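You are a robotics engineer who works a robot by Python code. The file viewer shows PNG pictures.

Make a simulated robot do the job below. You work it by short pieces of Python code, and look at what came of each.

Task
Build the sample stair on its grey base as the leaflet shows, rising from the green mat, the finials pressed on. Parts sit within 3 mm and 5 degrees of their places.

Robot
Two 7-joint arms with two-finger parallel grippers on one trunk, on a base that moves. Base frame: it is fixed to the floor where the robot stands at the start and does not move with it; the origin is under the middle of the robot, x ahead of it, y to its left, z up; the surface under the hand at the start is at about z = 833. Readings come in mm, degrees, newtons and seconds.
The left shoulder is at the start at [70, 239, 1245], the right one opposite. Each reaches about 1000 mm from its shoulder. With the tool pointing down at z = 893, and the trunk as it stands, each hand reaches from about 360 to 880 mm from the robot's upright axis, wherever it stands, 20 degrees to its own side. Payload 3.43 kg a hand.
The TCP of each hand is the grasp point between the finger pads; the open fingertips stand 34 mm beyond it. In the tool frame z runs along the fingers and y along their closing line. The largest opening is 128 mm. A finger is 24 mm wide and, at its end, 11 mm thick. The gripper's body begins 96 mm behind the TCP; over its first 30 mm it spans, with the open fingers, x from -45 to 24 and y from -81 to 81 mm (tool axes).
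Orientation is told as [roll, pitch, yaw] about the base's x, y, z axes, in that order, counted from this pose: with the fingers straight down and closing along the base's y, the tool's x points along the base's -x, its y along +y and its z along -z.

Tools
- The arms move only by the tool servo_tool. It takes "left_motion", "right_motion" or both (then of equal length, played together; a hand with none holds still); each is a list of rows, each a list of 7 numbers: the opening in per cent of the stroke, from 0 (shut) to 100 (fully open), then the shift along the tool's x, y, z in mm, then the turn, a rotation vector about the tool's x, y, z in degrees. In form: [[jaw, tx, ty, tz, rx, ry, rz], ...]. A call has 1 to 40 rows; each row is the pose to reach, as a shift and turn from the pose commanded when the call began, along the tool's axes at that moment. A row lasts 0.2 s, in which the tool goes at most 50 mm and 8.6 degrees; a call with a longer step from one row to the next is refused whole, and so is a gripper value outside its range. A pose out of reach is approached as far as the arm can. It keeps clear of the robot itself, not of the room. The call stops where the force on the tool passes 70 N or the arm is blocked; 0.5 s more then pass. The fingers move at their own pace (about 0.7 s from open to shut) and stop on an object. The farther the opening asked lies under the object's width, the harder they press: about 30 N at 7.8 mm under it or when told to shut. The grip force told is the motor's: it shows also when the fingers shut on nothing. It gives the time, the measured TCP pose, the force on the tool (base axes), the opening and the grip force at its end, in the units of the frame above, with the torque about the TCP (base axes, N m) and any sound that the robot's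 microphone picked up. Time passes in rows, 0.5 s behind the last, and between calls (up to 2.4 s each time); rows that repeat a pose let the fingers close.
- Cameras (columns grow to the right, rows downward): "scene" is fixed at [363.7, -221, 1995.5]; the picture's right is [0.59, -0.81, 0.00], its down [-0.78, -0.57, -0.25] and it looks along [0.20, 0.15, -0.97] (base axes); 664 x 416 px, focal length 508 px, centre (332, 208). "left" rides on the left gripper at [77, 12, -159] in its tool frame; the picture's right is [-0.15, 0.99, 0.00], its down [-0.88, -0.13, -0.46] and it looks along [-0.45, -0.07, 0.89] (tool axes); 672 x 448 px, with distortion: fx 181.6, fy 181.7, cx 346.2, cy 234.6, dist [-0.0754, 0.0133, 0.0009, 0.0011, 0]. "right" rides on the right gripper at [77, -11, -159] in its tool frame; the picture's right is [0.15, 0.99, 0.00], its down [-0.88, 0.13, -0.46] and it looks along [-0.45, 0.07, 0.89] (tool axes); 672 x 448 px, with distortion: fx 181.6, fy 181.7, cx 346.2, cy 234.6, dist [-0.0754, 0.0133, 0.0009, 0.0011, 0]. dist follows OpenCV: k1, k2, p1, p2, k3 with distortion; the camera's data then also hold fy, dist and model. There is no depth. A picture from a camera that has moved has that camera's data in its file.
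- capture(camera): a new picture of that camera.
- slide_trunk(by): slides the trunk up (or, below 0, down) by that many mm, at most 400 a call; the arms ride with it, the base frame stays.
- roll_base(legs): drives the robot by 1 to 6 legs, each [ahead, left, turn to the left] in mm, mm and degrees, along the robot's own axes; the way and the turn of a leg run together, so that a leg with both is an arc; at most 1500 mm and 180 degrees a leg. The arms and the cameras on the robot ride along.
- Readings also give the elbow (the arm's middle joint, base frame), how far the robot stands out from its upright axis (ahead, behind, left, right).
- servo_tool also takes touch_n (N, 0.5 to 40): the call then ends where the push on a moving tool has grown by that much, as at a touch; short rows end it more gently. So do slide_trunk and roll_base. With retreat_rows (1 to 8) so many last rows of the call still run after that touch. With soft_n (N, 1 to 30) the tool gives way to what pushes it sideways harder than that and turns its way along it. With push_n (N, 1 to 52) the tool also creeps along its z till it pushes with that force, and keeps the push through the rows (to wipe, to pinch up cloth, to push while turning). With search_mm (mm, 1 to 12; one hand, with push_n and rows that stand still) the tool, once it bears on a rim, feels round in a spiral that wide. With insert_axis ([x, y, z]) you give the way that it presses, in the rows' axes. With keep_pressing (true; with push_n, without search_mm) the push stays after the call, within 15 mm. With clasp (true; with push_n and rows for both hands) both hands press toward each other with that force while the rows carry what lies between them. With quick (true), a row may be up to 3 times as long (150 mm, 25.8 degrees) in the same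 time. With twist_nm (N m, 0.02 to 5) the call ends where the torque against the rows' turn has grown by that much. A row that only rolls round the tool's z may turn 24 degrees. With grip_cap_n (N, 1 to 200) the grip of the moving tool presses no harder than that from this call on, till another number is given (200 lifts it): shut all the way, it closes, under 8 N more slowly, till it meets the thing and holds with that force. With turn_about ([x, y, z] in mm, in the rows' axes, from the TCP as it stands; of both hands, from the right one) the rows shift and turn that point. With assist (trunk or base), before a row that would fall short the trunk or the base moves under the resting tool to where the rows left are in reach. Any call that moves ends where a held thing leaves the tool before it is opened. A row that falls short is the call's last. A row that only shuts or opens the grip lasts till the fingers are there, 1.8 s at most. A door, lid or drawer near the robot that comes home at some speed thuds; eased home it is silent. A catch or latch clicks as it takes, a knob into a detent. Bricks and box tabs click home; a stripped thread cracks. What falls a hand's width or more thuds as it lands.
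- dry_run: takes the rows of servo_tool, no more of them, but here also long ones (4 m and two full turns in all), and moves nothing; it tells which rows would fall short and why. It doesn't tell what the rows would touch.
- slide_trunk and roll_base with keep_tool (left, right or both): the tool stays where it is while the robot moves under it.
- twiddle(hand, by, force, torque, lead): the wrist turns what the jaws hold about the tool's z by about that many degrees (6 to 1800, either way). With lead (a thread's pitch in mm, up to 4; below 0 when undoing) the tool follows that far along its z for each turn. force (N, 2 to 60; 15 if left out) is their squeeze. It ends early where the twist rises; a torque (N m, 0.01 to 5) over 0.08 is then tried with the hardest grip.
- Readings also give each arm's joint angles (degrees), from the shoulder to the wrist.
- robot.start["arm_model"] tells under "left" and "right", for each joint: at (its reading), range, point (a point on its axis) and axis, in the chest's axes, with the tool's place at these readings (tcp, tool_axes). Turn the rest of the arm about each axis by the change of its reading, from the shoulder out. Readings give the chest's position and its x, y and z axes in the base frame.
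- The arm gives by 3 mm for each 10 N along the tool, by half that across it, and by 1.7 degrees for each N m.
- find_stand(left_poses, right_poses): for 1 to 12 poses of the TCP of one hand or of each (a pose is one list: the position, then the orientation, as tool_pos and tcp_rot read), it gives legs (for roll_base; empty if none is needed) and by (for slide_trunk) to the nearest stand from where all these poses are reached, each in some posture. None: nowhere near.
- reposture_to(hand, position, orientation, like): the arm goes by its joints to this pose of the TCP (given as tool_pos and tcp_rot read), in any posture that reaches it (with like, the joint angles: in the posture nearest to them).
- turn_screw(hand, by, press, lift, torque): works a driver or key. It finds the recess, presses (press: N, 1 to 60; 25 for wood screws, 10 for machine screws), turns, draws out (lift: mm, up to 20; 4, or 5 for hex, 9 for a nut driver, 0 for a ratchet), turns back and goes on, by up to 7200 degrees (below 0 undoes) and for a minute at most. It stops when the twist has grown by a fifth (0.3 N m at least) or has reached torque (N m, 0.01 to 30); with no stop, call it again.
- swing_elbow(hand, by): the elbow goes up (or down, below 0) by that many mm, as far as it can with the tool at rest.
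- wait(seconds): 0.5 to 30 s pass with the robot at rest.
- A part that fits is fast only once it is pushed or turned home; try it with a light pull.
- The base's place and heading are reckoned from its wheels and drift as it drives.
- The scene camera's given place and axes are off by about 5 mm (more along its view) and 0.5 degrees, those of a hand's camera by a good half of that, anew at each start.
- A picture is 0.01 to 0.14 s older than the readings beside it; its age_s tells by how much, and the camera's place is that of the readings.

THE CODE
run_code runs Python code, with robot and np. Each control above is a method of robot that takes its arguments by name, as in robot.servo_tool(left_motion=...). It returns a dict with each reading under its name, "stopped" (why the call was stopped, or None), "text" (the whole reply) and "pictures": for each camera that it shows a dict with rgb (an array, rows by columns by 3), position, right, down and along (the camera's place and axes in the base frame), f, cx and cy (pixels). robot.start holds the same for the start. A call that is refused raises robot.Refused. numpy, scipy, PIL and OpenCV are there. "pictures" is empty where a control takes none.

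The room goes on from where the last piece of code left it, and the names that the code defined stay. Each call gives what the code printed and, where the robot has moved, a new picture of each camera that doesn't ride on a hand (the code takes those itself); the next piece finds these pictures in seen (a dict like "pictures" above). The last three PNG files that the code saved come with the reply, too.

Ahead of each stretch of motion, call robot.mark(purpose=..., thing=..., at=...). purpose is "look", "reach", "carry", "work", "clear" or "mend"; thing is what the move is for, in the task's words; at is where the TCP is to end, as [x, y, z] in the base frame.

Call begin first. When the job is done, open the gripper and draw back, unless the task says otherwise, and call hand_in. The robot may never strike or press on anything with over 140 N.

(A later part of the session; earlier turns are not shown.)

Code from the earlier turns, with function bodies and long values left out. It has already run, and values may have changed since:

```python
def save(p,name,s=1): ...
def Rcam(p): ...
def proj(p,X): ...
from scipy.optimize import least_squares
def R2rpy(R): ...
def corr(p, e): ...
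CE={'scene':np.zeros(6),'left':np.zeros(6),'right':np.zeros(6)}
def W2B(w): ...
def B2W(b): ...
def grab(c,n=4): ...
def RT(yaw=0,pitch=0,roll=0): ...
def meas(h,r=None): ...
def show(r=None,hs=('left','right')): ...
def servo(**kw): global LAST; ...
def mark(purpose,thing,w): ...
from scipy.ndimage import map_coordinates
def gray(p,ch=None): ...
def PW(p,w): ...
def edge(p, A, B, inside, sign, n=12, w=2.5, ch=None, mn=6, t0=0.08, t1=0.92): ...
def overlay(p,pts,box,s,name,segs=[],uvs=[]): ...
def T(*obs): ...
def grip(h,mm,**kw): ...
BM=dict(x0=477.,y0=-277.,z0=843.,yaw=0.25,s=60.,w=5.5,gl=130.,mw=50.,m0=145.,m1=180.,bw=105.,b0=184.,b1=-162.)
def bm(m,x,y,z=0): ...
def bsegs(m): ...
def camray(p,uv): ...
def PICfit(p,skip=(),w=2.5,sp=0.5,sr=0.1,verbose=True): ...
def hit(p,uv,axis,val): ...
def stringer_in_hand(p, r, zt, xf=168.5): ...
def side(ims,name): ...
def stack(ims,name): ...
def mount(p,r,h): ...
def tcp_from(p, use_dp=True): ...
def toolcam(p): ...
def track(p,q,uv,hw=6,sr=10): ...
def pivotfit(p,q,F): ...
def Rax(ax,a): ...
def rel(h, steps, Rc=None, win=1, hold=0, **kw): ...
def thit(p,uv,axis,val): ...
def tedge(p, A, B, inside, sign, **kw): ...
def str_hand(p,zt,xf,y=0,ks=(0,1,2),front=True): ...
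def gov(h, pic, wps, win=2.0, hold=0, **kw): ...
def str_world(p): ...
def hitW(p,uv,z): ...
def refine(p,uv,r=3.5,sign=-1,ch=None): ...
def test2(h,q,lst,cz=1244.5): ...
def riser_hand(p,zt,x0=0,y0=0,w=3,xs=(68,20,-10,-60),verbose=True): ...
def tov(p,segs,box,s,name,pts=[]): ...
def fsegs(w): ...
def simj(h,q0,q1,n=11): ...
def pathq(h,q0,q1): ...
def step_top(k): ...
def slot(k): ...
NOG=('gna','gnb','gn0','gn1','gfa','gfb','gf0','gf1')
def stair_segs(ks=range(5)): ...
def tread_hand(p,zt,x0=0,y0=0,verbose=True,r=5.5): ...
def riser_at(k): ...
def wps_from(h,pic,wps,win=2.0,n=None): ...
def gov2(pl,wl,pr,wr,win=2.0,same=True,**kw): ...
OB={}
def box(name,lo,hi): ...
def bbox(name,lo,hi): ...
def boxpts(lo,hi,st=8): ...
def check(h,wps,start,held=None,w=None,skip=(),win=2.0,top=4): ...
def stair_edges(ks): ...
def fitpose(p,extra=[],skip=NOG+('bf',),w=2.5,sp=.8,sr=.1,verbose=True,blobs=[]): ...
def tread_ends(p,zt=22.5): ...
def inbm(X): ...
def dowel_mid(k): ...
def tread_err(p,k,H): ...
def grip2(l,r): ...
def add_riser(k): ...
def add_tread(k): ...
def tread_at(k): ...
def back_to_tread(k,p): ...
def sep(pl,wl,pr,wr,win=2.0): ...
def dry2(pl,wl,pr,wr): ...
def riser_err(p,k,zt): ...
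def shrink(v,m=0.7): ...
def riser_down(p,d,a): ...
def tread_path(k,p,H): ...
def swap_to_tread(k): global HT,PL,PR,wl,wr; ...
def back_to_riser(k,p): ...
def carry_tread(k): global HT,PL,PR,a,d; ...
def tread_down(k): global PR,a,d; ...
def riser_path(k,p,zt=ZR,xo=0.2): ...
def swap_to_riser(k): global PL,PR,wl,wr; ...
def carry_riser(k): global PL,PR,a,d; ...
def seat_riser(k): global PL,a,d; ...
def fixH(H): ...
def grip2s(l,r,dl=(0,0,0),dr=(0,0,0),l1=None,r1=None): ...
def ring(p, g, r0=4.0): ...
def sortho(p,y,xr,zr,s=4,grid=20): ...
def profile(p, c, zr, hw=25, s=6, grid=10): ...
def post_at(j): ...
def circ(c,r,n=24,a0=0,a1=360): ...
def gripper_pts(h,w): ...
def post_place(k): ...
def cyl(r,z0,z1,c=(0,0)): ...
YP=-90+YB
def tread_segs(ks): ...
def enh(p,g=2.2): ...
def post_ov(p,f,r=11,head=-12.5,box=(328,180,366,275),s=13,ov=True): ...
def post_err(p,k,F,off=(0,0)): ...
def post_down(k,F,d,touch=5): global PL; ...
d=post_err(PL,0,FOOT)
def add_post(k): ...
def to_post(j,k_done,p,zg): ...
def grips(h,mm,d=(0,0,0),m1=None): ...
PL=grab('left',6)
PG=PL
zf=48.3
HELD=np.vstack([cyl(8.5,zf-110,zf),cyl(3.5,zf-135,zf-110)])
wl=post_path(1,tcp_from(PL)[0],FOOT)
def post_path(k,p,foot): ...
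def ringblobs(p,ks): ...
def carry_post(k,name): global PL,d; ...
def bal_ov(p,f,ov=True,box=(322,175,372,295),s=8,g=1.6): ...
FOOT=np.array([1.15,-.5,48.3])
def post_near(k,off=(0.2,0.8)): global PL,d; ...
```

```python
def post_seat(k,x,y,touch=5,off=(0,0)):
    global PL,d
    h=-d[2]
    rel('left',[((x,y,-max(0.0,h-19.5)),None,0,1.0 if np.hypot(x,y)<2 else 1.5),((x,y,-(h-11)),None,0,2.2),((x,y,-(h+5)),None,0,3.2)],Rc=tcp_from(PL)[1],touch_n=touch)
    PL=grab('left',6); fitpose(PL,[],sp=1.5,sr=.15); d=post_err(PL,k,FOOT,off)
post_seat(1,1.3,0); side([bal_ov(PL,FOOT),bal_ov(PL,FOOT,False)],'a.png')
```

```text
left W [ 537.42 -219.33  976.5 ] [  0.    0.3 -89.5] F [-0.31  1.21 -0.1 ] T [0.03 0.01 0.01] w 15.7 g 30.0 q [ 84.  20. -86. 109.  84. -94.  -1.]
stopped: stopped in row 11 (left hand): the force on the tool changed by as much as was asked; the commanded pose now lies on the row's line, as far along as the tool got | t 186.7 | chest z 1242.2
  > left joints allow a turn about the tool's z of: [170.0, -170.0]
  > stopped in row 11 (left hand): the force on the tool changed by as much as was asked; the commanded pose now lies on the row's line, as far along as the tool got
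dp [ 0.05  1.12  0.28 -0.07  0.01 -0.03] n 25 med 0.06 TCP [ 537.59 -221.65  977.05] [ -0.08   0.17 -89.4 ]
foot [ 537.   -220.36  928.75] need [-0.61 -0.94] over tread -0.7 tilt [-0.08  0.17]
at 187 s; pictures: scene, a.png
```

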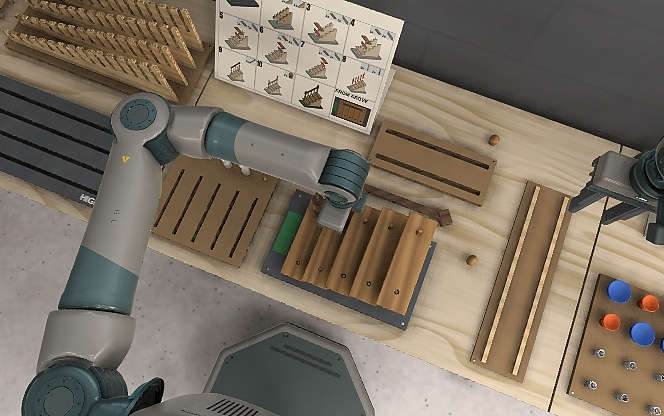

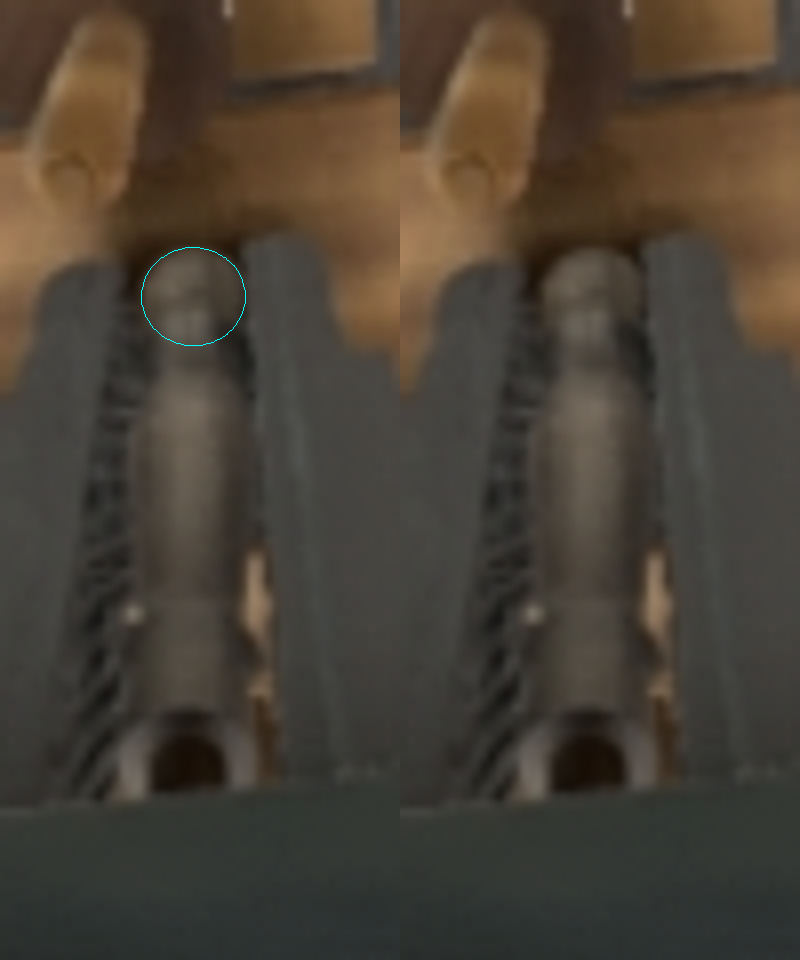

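```python
def fetch_post(j,k_done,zg,name,prev):
    global PL,wl
    mark('clear',prev,post_place(k_done)+[0,0,190]); grip('left',42); add_post(k_done)
    PL=grab('left',6); fitpose(PL,[],sp=1.5,sr=.15)
    wl=to_post(j,k_done,tcp_from(PL)[0],zg); wl=[(w[0]+np.array([0.8,-1.2,0])*(i>0),)+w[1:] for i,w in enumerate(wl)]
    check('left',wl,tcp_from(PL),top=6)
    mark('reach',name,post_at(j)+[0,0,zg]); gov('left',PL,wl)
    PL=grab('left',6); print(tcp_from(PL)[0],R2rpy(tcp_from(PL)[1]))
fetch_post(1,1,888.5,'second baluster','first baluster')
zf=tcp_from(PL)[0][2]-837.5
side([bal_ov(PL,[1.3,-.5,zf]),bal_ov(PL,[1.3,-.5,zf],False)],'a.png')
```

```text
left W [ 538.02 -218.97  977.2 ] [  0.    0.3 -89.5] F [-0.05 -1.02 -0.7 ] T [-0.02  0.   -0.01] w 42.0 g 0.0 q [ 84.  20. -86. 109.  84. -94.  -1.]
stopped: None | t 187.2 | chest z 1242.3
  > left joints allow a turn about the tool's z of: [170.0, -170.0]
dp [-0.28  1.77  1.31 -0.12 -0.01 -0.01] n 25 med 0.05 TCP [ 537.4  -222.45  977.14] [ -0.11   0.3  -89.41]
18 rows; [(8.7, 0.0, ('hand', 'pin1')), (9.3, 0.25, ('hand', 'tread2')), (9.5, 18.0, ('hand', 'pinR1')), (10.2, 18.0, ('hand', 'postR1')), (11.5, 1.0, ('hand', 'post1')), (12.3, 0.0, ('hand', 'vase1'))]
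left W [579.48  38.22 888.3 ] [  0.3  -0.2 -89.8] F [-0.12  0.34  0.6 ] T [ 0.03  0.01 -0.02] w 40.8 g 0.0 q [ 77.  50. -90. 108.  78. -83. -31.]
stopped: None | t 191.3 | chest z 1241.5
  > left joints allow a turn about the tool's z of: [140.0, -210.0]
[578.15  37.33 887.69] [  0.4   -0.27 -89.72]
at 191 s; pictures: scene, a.png
```

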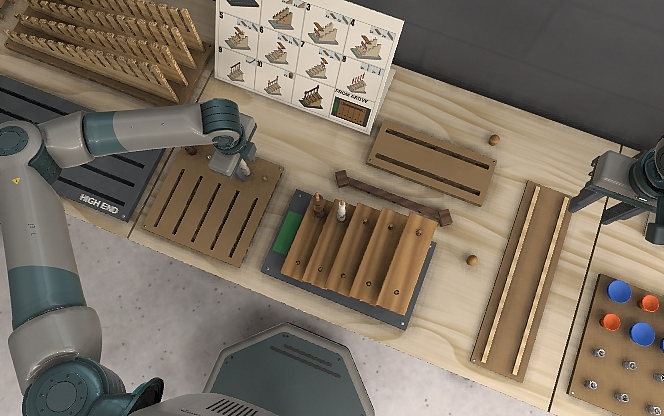

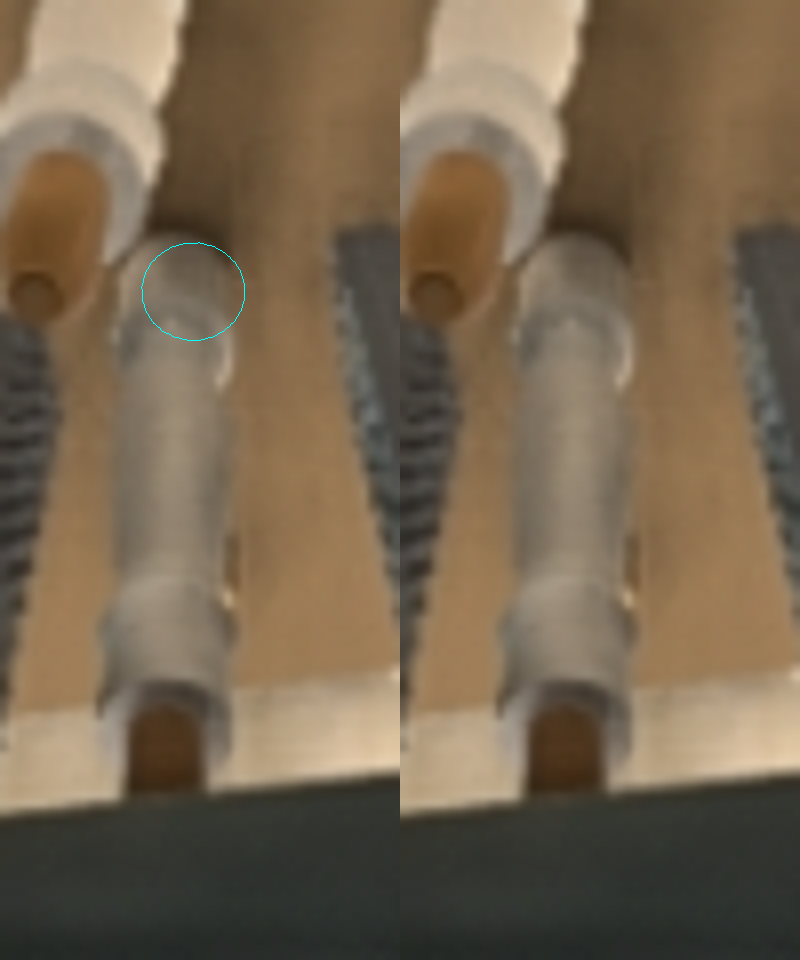

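```python
def foot_fit(p,zf,r=8,x0=1.3,y0=-.5,sign=1):
    # front rim of the foot, seen against the darker ground
    g=gray(p); tcam=toolcam(p); a=np.radians(np.linspace(-55,55,13)); best=None
    for x in np.arange(x0-3,x0+3.01,.1):
        for y in np.arange(y0-.6,y0+.61,.2):
            def ring_(rr): q=proj(tcam,np.c_[x+rr*np.cos(a),y+rr*np.sin(a),0*a+zf])-.5; return map_coordinates(g,[q[:,1],q[:,0]],order=1).mean()
            v=sign*(ring_(r-.9)-ring_(r+.9))
            if best is None or v>best[0]: best=(v,x,y)
    print('foot fit',np.round(best,2)); return np.array([best[1],best[2],zf])
print(foot_fit(PG,48.3))
grips('left',0,(-2.3,1.0,0),26); OB.pop('postR1'); OB.pop('pinR1')
PL=grab('left',6); PG=PL; zf=(tcp_from(PL)[0][2]+meas('left')[0][2])/2-837.5; print(zf)
FOOT=foot_fit(PL,zf); HELD=np.vstack([cyl(8.5,zf-110,zf),cyl(3.5,zf-135,zf-110)])
check('left',post_path(2,tcp_from(PL)[0],FOOT),tcp_from(PL),HELD,w=17,top=10,skip=('table',))
side([bal_ov(PL,FOOT),bal_ov(PL,FOOT,False)],'a.png')
```

```text
foot fit [11.37  1.1  -0.5 ]
[ 1.1 -0.5 48.3]
left W [575.95  40.14 888.2 ] [  0.3  -0.2 -89.9] F [-0.17  0.97  0.3 ] T [ 0.    0.   -0.02] w 16.1 g 30.0 q [ 77.  50. -90. 108.  78. -83. -31.]
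stopped: None | t 192.9 | chest z 1241.5
  > left joints allow a turn about the tool's z of: [140.0, -210.0]
50.78083549076746
foot fit [10.34  0.5  -0.5 ]
20 rows; [(5.8, 20.0, ('held', 'dow21')), (12.2, 20.0, ('hand', 'tread3')), (15.8, 20.0, ('held', 'tread3')), (19.9, 0.0, ('hand', 'pinR2')), (20.3, 20.0, ('hand', 'str31')), (21.0, 18.5, ('held', 'str31')), (22.0, 20.0, ('held', 'tread2')), (22.1, 20.0, ('hand', 'dow21')), (23.7, 1.25, ('hand', 'postR2')), (25.4, 13.75, ('hand', 'pin1'))]
at 193 s; pictures: scene, a.png
```

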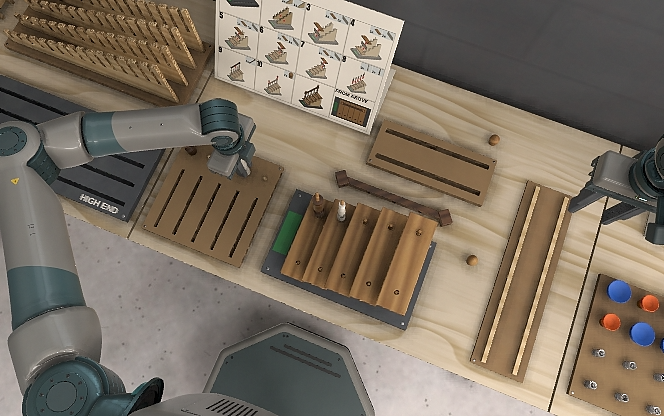

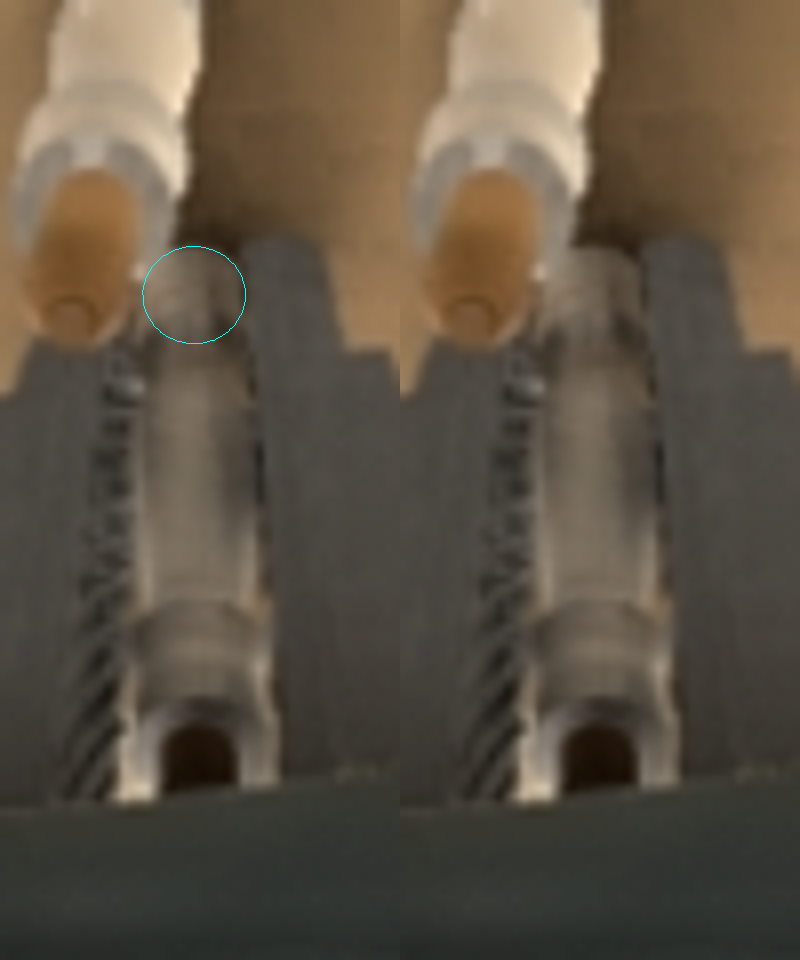

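```python
BIAS=np.array([-1.3,3.0,0])
def post_path(k,p,foot):
    g=post_place(k)+[-foot[1],-foot[0]+1.0,foot[2]+17+4]+BIAS
    w=[(p+[0,0,30],None,0,14),([500,p[1]-10,p[2]+75],RT(YP),0,30),([474,-130,g[2]-20*k+45],None,0,42),([478,g[1]+2,g[2]+38],None,0,42)]
    return w+[(g+[0,0,30],None,0,30),(g,None,0,12)]
carry_post(2,'second baluster'); foot_fit(PL,FOOT[2]); d=post_err(PL,2,FOOT,(.6,.9))
side([bal_ov(PG,FOOT),bal_ov(PL,FOOT),bal_ov(PL,FOOT,False)],'a.png')
```

```text
left W [ 535.52 -270.84 1039.4 ] [ -0.1   0.2 -89.7] F [-0.24  0.27 -0.1 ] T [-0.03  0.01  0.  ] w 16.1 g 29.5 q [ 91.  13. -85. 104.  92. -95.   1.]
stopped: None | t 197.9 | chest z 1240.4
  > left joints allow a turn about the tool's z of: [170.0, -170.0]
dp [-0.5   1.46 -0.18 -0.05  0.01 -0.12] n 29 med 0.12 TCP [ 535.2  -273.44 1039.52] [ -0.09   0.09 -89.56]
ring 0 [0.3 0.6]
ring 1 [ 0.75 -0.45]
ring 2 [1.05 0.3 ]
ring 3 [1.05 0.75]
foot [ 534.62 -272.87  988.74] need [2.2  0.57] over tread 21.3 tilt [-0.09  0.09]
foot fit [28.71  0.6  -0.5 ]
foot [ 534.62 -272.87  988.74] need [2.7  0.47] over tread 21.3 tilt [-0.09  0.09]
at 198 s; pictures: scene, b.png, a.png
```

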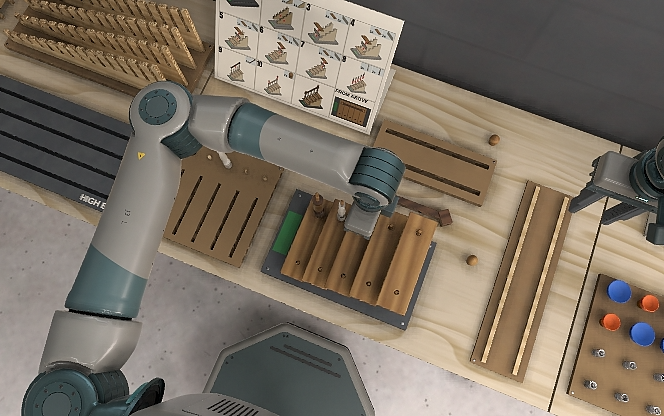

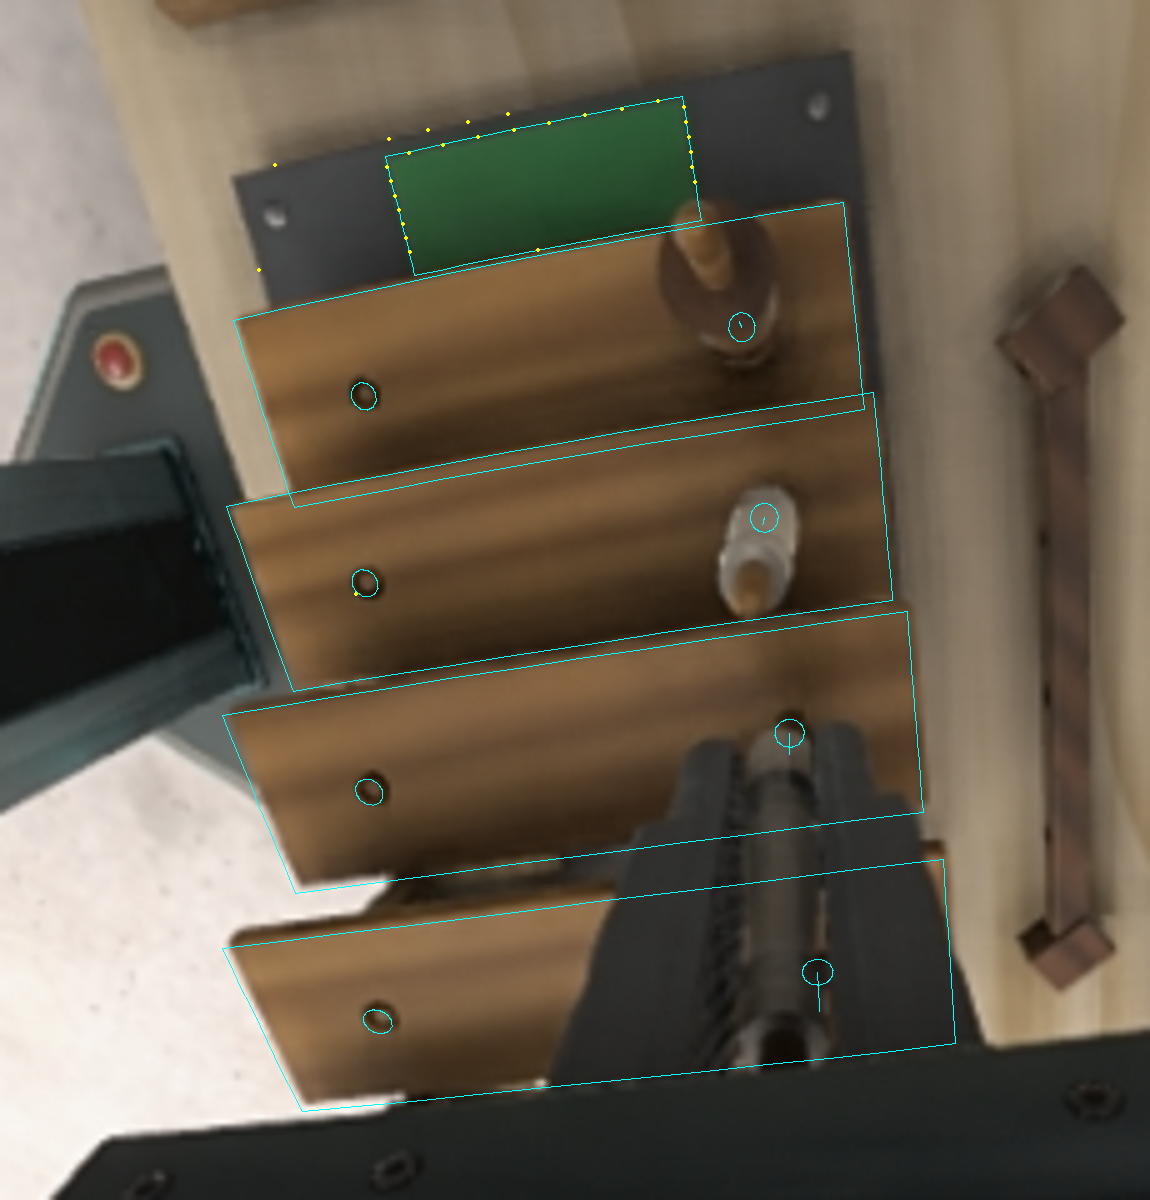

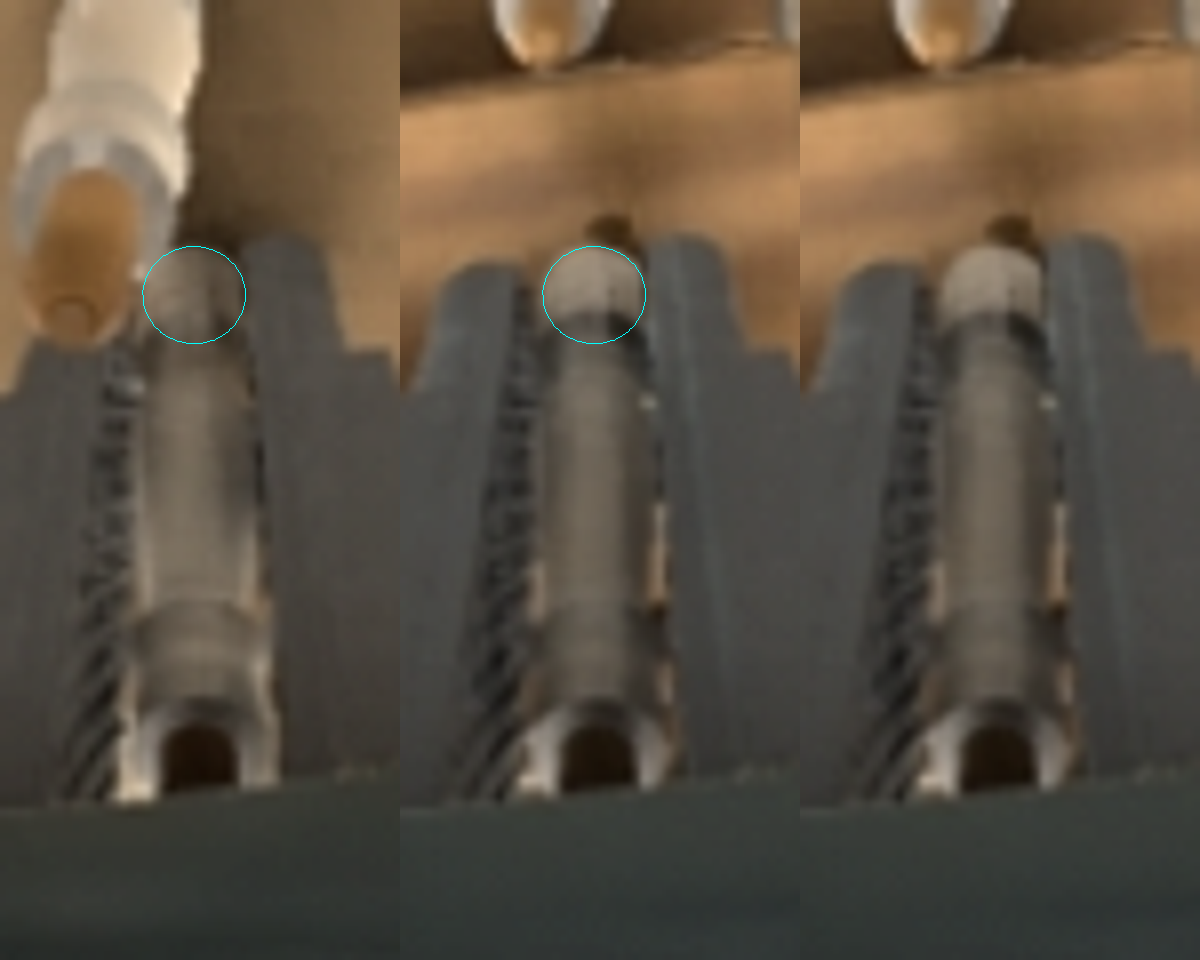

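```python
def hole_off(k,X,Y): 
    o_=(hit(PL,(322+X/8,175+Y/8),2,post_place(k)[2])-post_place(k))[:2]-[1.2,.6]; print('dowel offset by its hole',o_); return o_
o_=hole_off(2,211,237); off=(o_+[.8,.8])/2; d=post_err(PL,2,FOOT,off)
x,y=shrink(d,.5); post_seat(2,x,y); side([bal_ov(PL,FOOT),bal_ov(PL,FOOT,False)],'a.png')
```

```text
dowel offset by its hole [-0.24  2.17]
foot [ 534.62 -272.87  988.74] need [2.38 1.05] over tread 21.3 tilt [-0.09  0.09]
left W [ 536.42 -270.97 1017.  ] [ -0.1   0.3 -89.7] F [ 0.7  -0.07  0.3 ] T [-0.01 -0.01  0.01] w 16.1 g 30.2 q [ 89.  14. -86. 105.  90. -94.   1.]
stopped: stopped in row 12 (left hand): the force on the tool changed by as much as was asked; the commanded pose now lies on the row's line, as far along as the tool got | t 200.9 | chest z 1240.3
  > left joints allow a turn about the tool's z of: [170.0, -170.0]
  > stopped in row 12 (left hand): the force on the tool changed by as much as was asked; the commanded pose now lies on the row's line, as far along as the tool got
dp [-0.32  1.05  0.81 -0.12  0.02 -0.04] n 27 med 0.12 TCP [ 536.13 -272.19 1017.55] [ -0.11   0.09 -89.51]
foot [ 535.53 -271.61  966.77] need [ 1.19 -1.69] over tread -0.7 tilt [-0.11  0.09]
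at 201 s; pictures: scene, a.png
```

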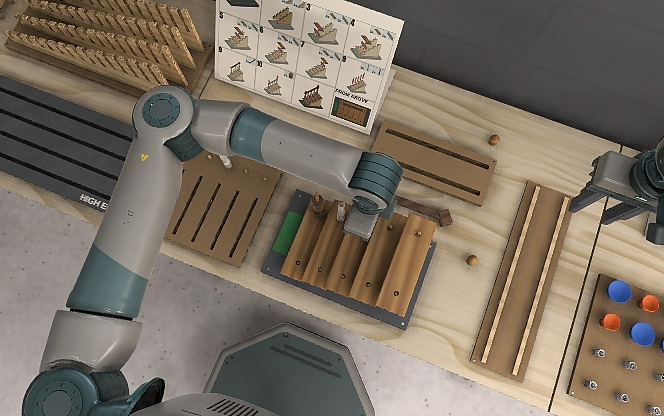

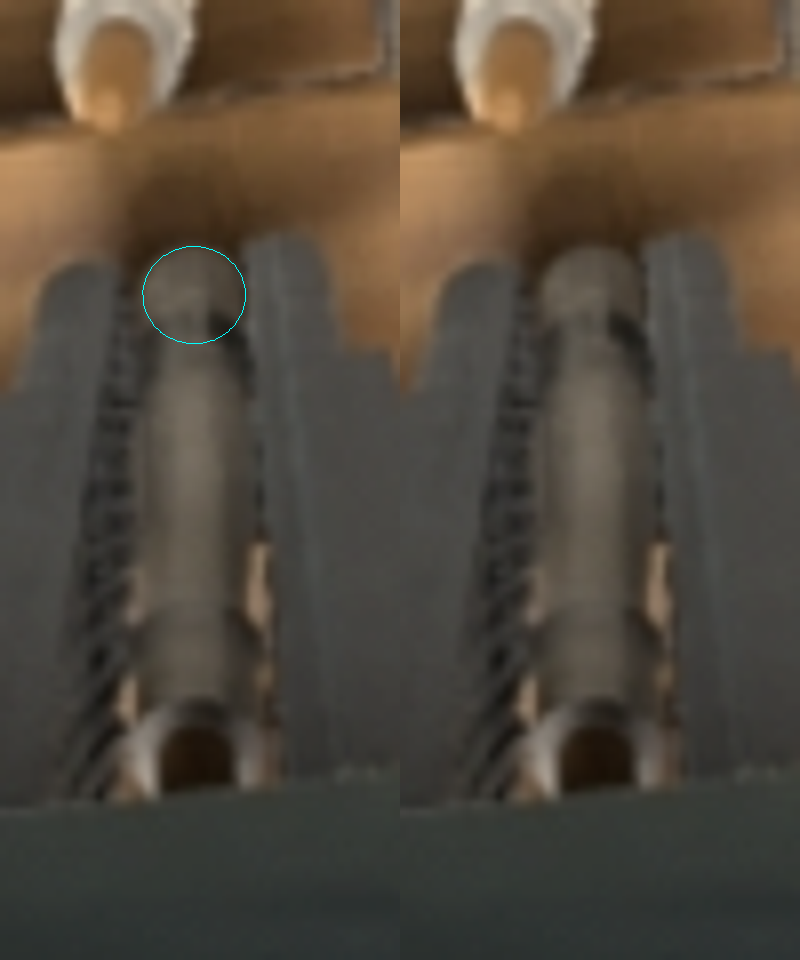

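```python
def fetch_post(j,k_done,zg,name,prev,bias=(-0.3,-1.2)):
    global PL,wl
    mark('clear',prev,post_place(k_done)+[0,0,190]); grip('left',42); add_post(k_done)
    PL=grab('left',6); fitpose(PL,[],sp=1.5,sr=.15)
    wl=to_post(j,k_done,tcp_from(PL)[0],zg); wl=[(w[0]+np.array([bias[0],bias[1],0])*(i>0),)+w[1:] for i,w in enumerate(wl)]
    check('left',wl,tcp_from(PL),top=8)
    mark('reach',name,post_at(j)+[0,0,zg]); gov('left',PL,wl)
    PL=grab('left',6); print(tcp_from(PL)[0],R2rpy(tcp_from(PL)[1]))
fetch_post(2,2,888.5,'third baluster','second baluster')
zf=tcp_from(PL)[0][2]-837.5
side([bal_ov(PL,[1.3,-.5,zf]),bal_ov(PL,[1.3,-.5,zf],False)],'a.png')
```

```text
left W [ 536.44 -270.87 1017.1 ] [ -0.2   0.3 -89.7] F [ 0.68 -1.   -0.3 ] T [-0.01  0.04 -0.01] w 41.6 g 0.1 q [ 89.  14. -86. 105.  90. -94.   1.]
stopped: None | t 201.5 | chest z 1240.4
  > left joints allow a turn about the tool's z of: [170.0, -170.0]
dp [-0.26  1.33  0.41 -0.14  0.03 -0.05] n 25 med 0.08 TCP [ 536.26 -272.34 1018.1 ] [ -0.17   0.13 -89.51]
20 rows; [(9.5, 20.0, ('hand', 'pinR2')), (11.3, 20.0, ('hand', 'postR2')), (11.5, 0.0, ('hand', 'tread3')), (11.6, 0.0, ('hand', 'pin2')), (11.9, 1.0, ('hand', 'post2')), (12.9, 1.0, ('hand', 'vase2')), (16.4, 0.0, ('hand', 'dow21')), (16.5, 0.0, ('hand', 'tread2'))]
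left W [579.64  84.49 886.7 ] [  0.1  -0.2 -89.8] F [-0.82  0.    0.7 ] T [-0.02  0.    0.  ] w 41.1 g 0.1 q [ 78.  54. -91. 106.  80. -81. -37.]
stopped: None | t 206.9 | chest z 1240.4
  > left joints allow a turn about the tool's z of: [130.0, -210.0]
[580.21  82.82 887.5 ] [  0.14  -0.17 -89.72]
at 207 s; pictures: scene, a.png
```

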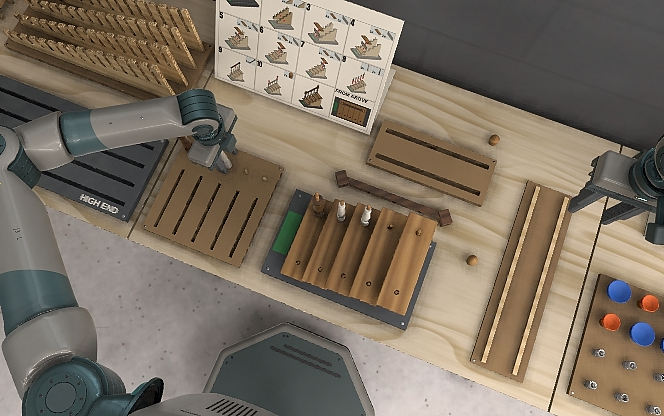

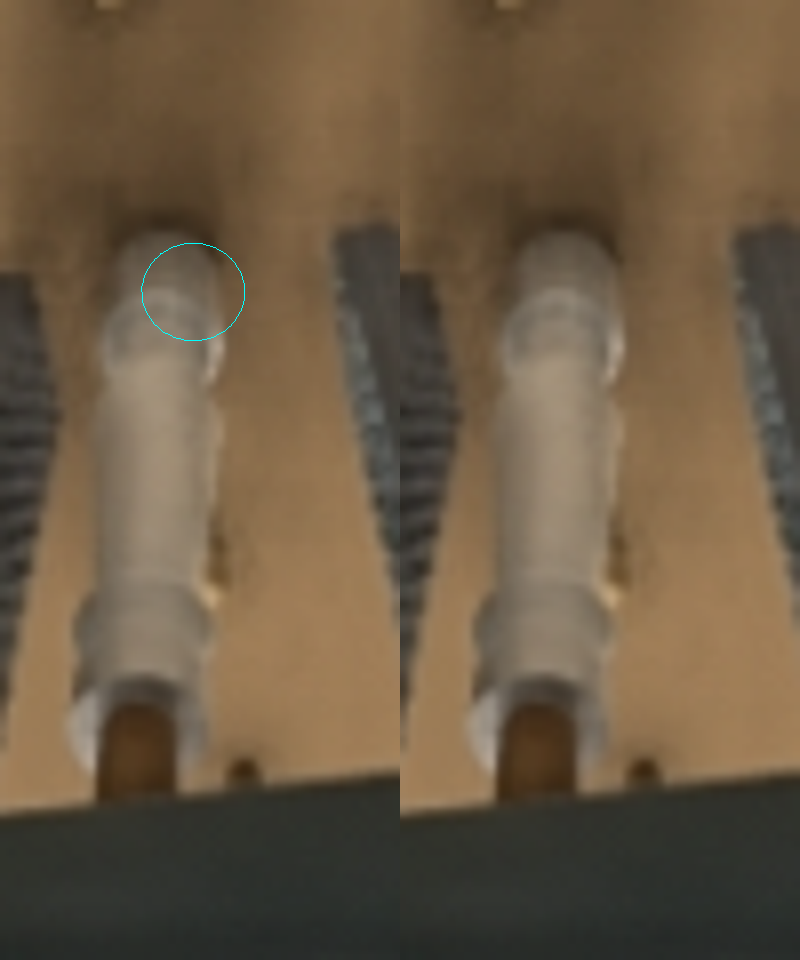

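```python
import inspect
print(meas('left'))
```

```text
(array([579.64,  84.49, 886.7 ]), array([[-0.,  1.,  0.],
       [ 1.,  0., -0.],
       [-0.,  0., -1.]]))
at 207 s; pictures: none, as the robot has not moved
```

```python
mark('reach','third baluster',post_at(2)+[0,0,887])
grips('left',0,(-3.7,1.2,0),26); OB.pop('postR2',None); OB.pop('pinR2',None)
PL=grab('left',6); PG=PL; zf=(tcp_from(PL)[0][2]+meas('left')[0][2])/2-837.5; print(zf); FOOT=foot_fit(PL,zf)
save(side([bal_ov(PL,FOOT),bal_ov(PL,FOOT,False)]),'a.png') if False else None
im=bal_ov(PL,FOOT); print(type(im))
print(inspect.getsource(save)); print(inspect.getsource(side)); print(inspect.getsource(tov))
```

```text
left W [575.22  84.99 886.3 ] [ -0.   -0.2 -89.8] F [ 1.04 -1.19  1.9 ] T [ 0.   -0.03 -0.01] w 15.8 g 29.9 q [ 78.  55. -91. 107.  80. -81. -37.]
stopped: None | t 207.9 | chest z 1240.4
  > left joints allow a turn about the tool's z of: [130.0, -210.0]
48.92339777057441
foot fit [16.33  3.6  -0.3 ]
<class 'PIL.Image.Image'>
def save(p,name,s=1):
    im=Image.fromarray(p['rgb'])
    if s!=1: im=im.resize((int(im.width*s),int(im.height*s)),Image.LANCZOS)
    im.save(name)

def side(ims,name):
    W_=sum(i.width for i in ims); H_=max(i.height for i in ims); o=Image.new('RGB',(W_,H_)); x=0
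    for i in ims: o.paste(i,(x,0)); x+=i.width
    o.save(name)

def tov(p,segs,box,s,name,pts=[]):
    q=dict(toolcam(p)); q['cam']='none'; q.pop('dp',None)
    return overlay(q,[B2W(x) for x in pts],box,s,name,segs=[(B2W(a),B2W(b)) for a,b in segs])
at 208 s; pictures: scene
```

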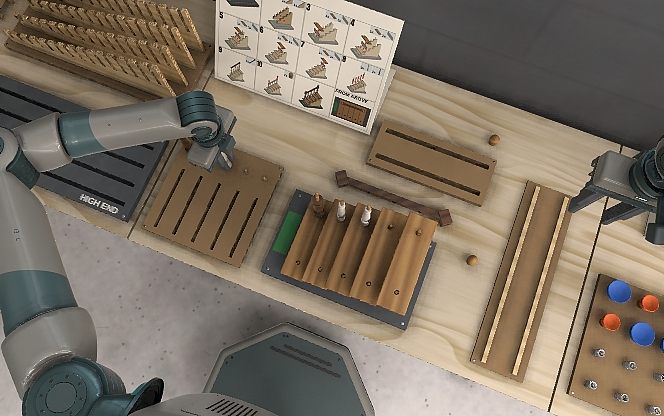

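```python
side([bal_ov(PL,FOOT),bal_ov(PL,FOOT,False)],'a.png')
HELD=np.vstack([cyl(8.5,zf-110,zf),cyl(3.5,zf-135,zf-110)])
BIAS=np.array([0,3,0.])
check('left',post_path(3,tcp_from(PL)[0],FOOT),tcp_from(PL),HELD,top=8)
```

```text
22 rows; [(4.9, 22.0, ('held', 'dow31')), (12.1, 21.25, ('hand', 'tread4')), (13.6, 0.0, ('held', 'table')), (15.7, 22.0, ('held', 'tread4')), (18.7, 22.0, ('hand', 'str41')), (18.9, 22.0, ('hand', 'dow31')), (20.9, 20.5, ('held', 'str41')), (21.0, 22.0, ('held', 'tread3'))]
at 208 s; pictures: a.png
```

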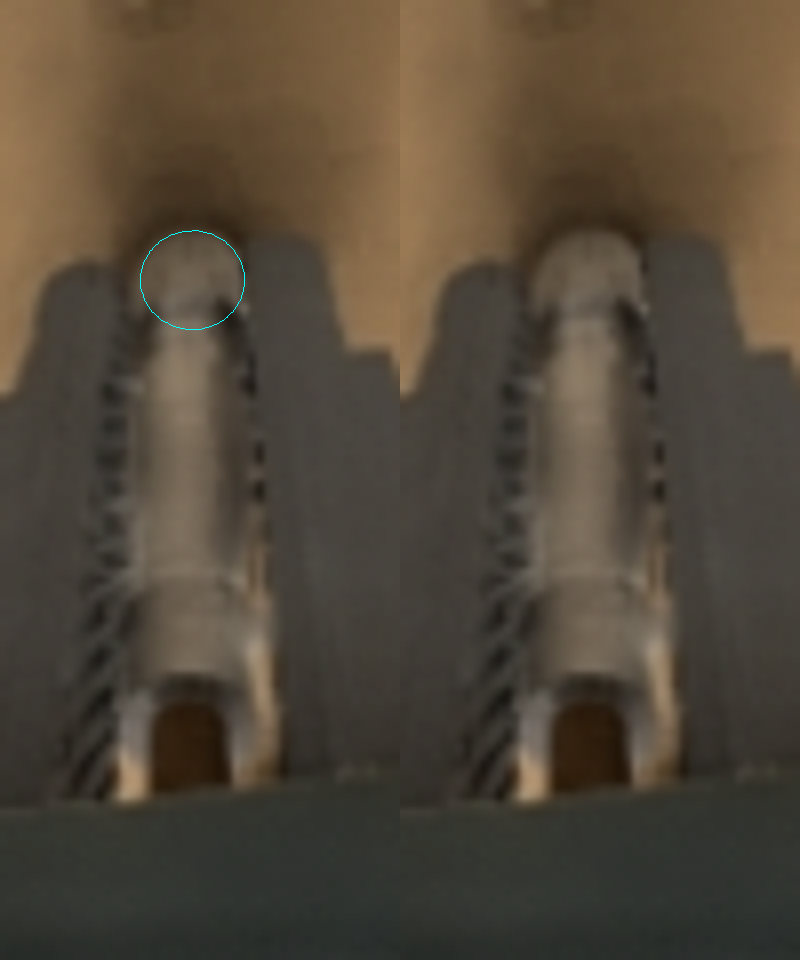

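```python
FOOT=np.array([3.5,-0.5,zf])
carry_post(3,'third baluster')
side([bal_ov(PL,FOOT),bal_ov(PL,FOOT,False)],'a.png')
```

```text
left W [ 532.44 -324.22 1075.6 ] [ -0.1   0.2 -89.8] F [ 0.53  0.48 -0.1 ] T [-0.03  0.03 -0.01] w 15.8 g 30.8 q [ 95.   6. -85.  98.  96. -95.   2.]
stopped: None | t 213.7 | chest z 1240.6
  > left joints allow a turn about the tool's z of: [170.0, -170.0]
dp [-0.77 -1.57 -0.29  0.14 -0.06 -0.01] n 10 med 0.04 TCP [ 532.77 -322.03 1075.19] [ -0.19   0.46 -89.81]
ring 1 [1.2 3. ]
ring 2 [1.95 0.45]
ring 3 [ 3. -3.]
ring 4 [0.15 3.  ]
foot [ 532.09 -318.14 1026.3 ] need [ 5.05 -6.16] over tread 20.8 tilt [-0.19  0.46]
at 214 s; pictures: scene, b.png, a.png
```

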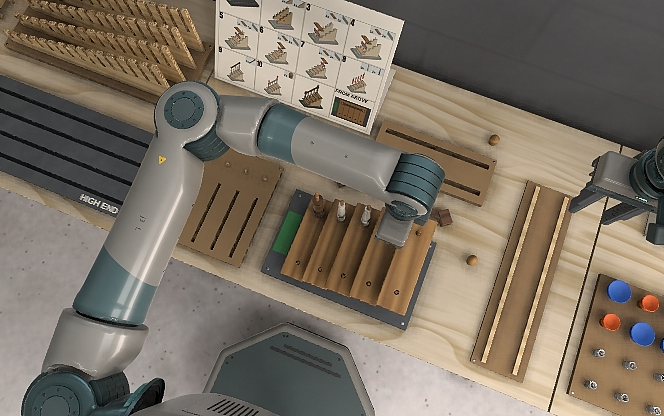

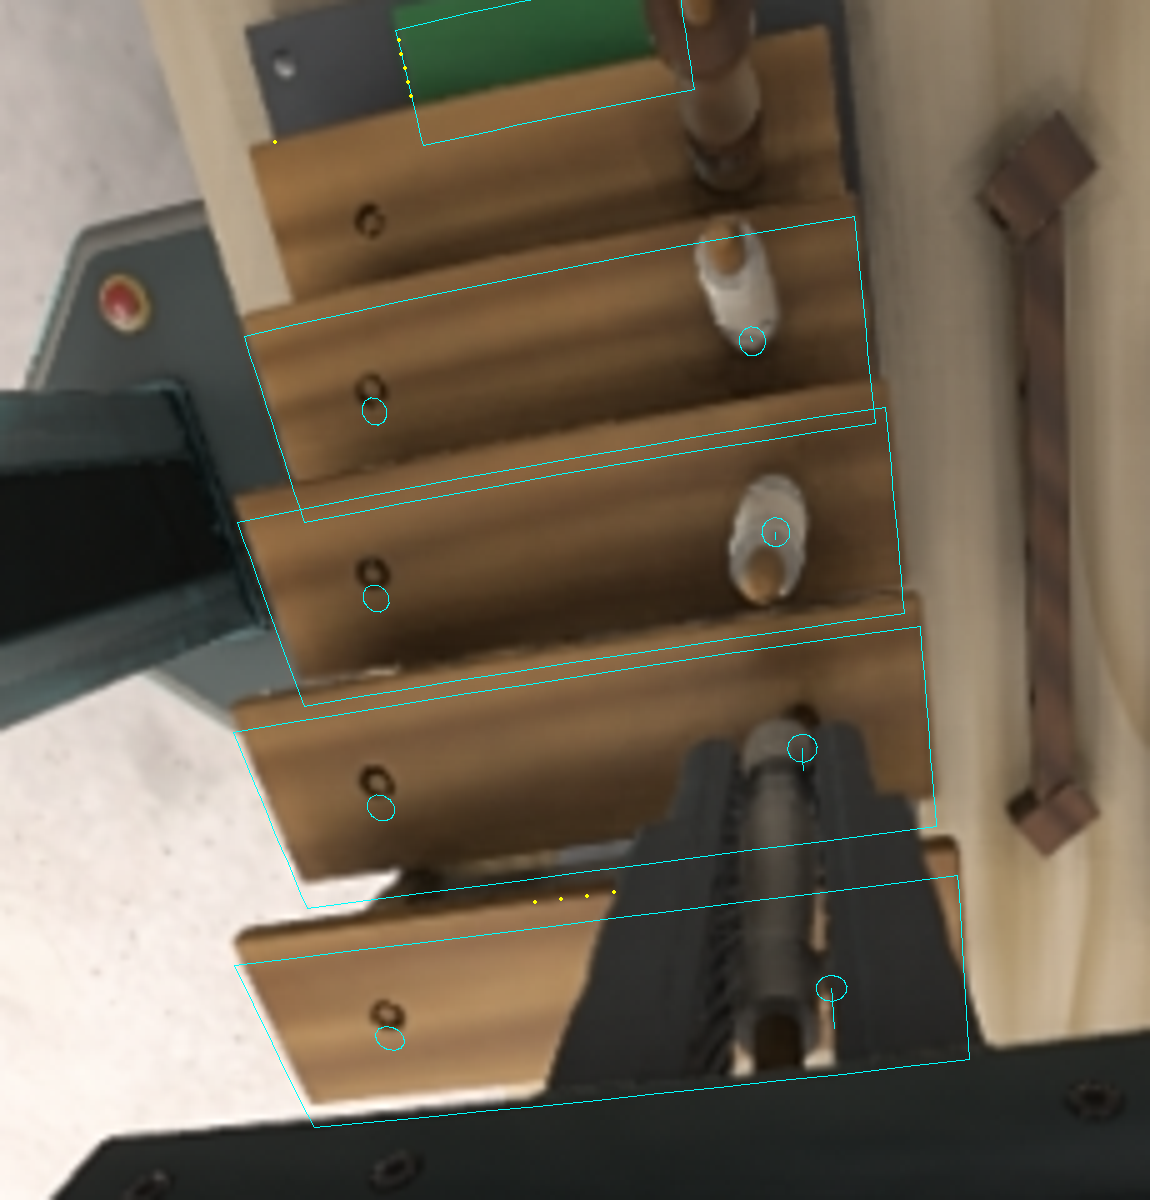

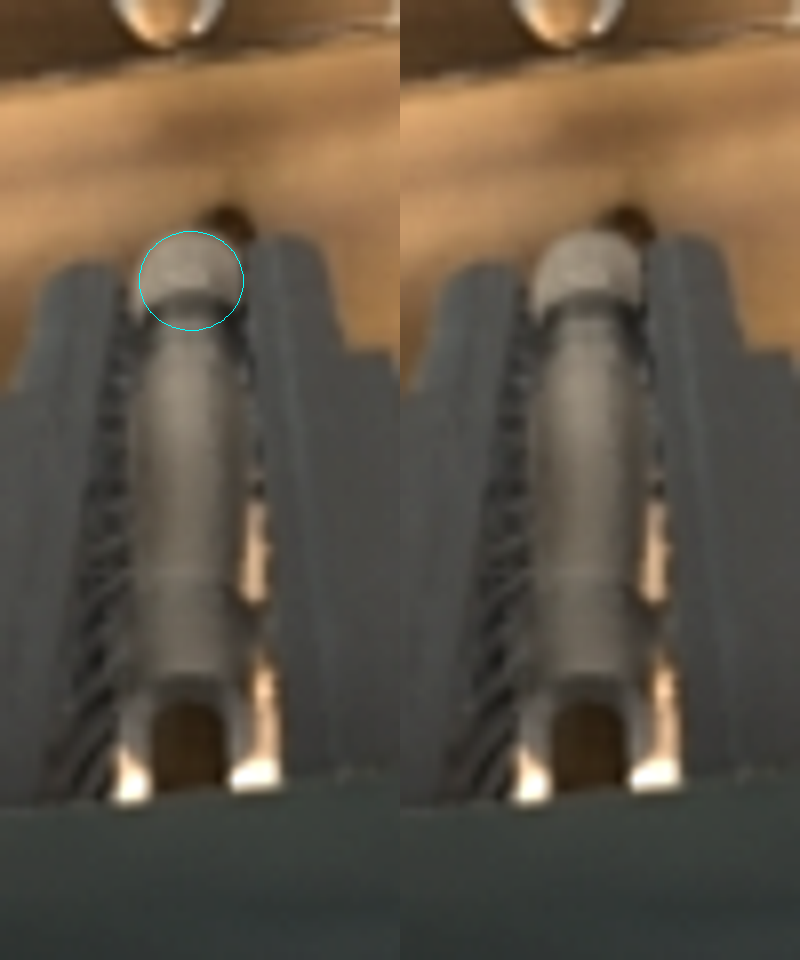

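```python
P0=dict(PL); P0.pop('dp',None)
overlay(P0,[],(190,60,420,300),5,'b.png',segs=tread_segs(range(0,5))+[s[:2] for kk,s in bsegs(BM).items()])
```

```text
at 214 s; pictures: b.png
```

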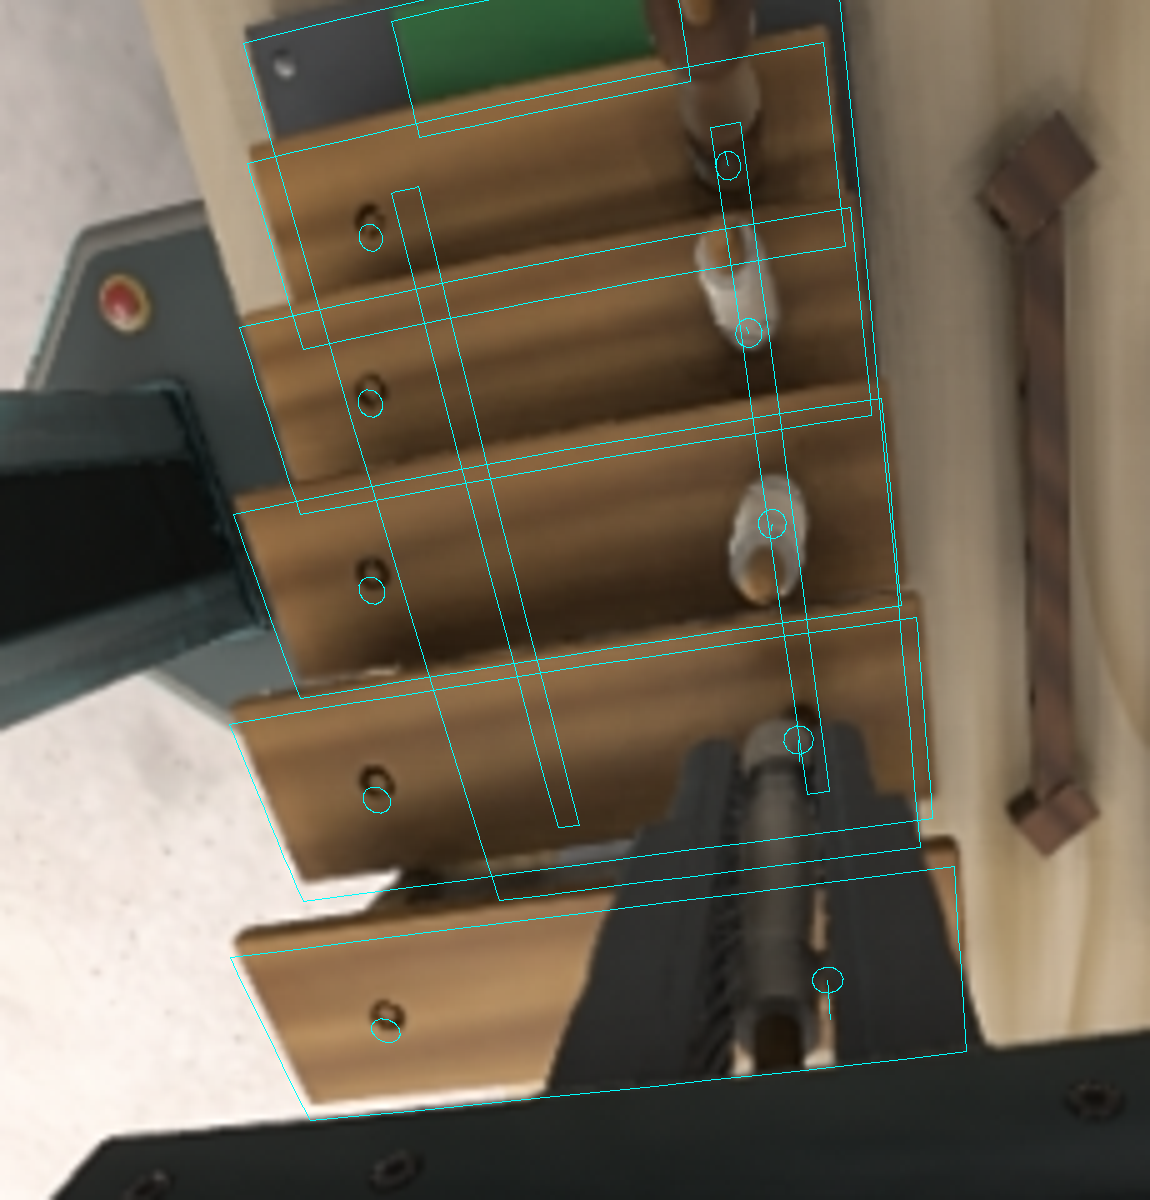

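```python
def fitpose2(p,dp0,extra=[],skip=NOG+('bf',),sp=2.5,sr=.2,blobs=[],w=2.0,verbose=True):
    cw=B2W(p['position']); p.pop('dp',None); q0=corr(p,CE[p['cam']]); p['dp']=np.array(dp0,float)
    segs=list(extra)
    for k,(A,B,ins,sg) in bsegs(BM).items():
        if k in skip or (k[0]=='b' and (cw-A)@np.array(ins)<0): continue
        segs.append((A,B,ins,sg,(-.5,1,-.5) if k[0]=='m' else None,8 if k[0]=='m' else 14,8 if k[0]=='m' else 12))
    for it in range(4):
        M=[]
        for A,B,ins,sg,ch,n,mn in (segs if it>0 or not blobs else []):
            uv=edge(p,A,B,ins,sg,n=n,w=w if it<=1 else 1.6,ch=ch,mn=mn)
            if len(uv): M.append((W2B(A),W2B(B),camray(p,uv),uv))
        def res(x):
            q=corr(q0,x); r=[]
            for A,B,ry,uv in M:
                n=np.cross(A-q['position'],B-q['position']); n/=np.linalg.norm(n); r+=list((ry@Rcam(q)@n)*p['f']/0.25)
            for X_,uv in blobs: r+=list((proj(q,W2B(X_))-uv)/0.25)
            return np.array(r)
        def full(x):
            r=res(x); return np.r_[(np.sign(r)*np.sqrt(np.log1p(r*r)) if it>0 else r),x/[sp,sp,sp,sr,sr,sr]]
        s=least_squares(full,p['dp']); p['dp']=s.x
    p['uvs']=np.vstack([m[3] for m in M]) if M else np.zeros((0,2)); r=res(s.x)
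    if verbose: pt,Rt=tcp_from(p); print('dp',s.x,'n',len(r),'med %.2f'%(np.median(np.abs(r))*.25),'TCP',pt,R2rpy(Rt))
NH=[bm(BM,-60,106.6-52*k,step_top(k)+8) for k in range(5)]
cr=[(370,220),(371,389),(373,572),(377,781),(387,1016)]
bl=[(NH[k],np.array([190+x/5,60+y/5])) for k,(x,y) in enumerate(cr)]
fitpose2(PL,np.zeros(6),blobs=bl)
ringblobs(PL,range(5)); d=post_err(PL,3,FOOT,(0.1,1.0))
overlay(PL,[],(190,20,420,300),4,'b.png',segs=tread_segs(range(0,5))+[s[:2] for kk,s in bsegs(BM).items() if kk[0] in 'mb'],uvs=PL['uvs'])
hole_off(3,228,229)
```

```text
dp [-0.03  4.47  0.05 -0.12  0.04  0.04] n 31 med 0.10 TCP [ 532.9  -328.39 1077.95] [ -0.12   0.18 -89.82]
ring 0 [0.15 0.6 ]
ring 1 [-0.  -0.9]
ring 2 [ 0.3  -0.15]
ring 3 [-0.3  -0.45]
ring 4 [-0.15 -1.5 ]
foot [ 532.28 -324.73 1029.04] need [4.86 0.43] over tread 23.6 tilt [-0.12  0.18]
dowel offset by its hole [0.12 0.18]
at 214 s; pictures: b.png
```

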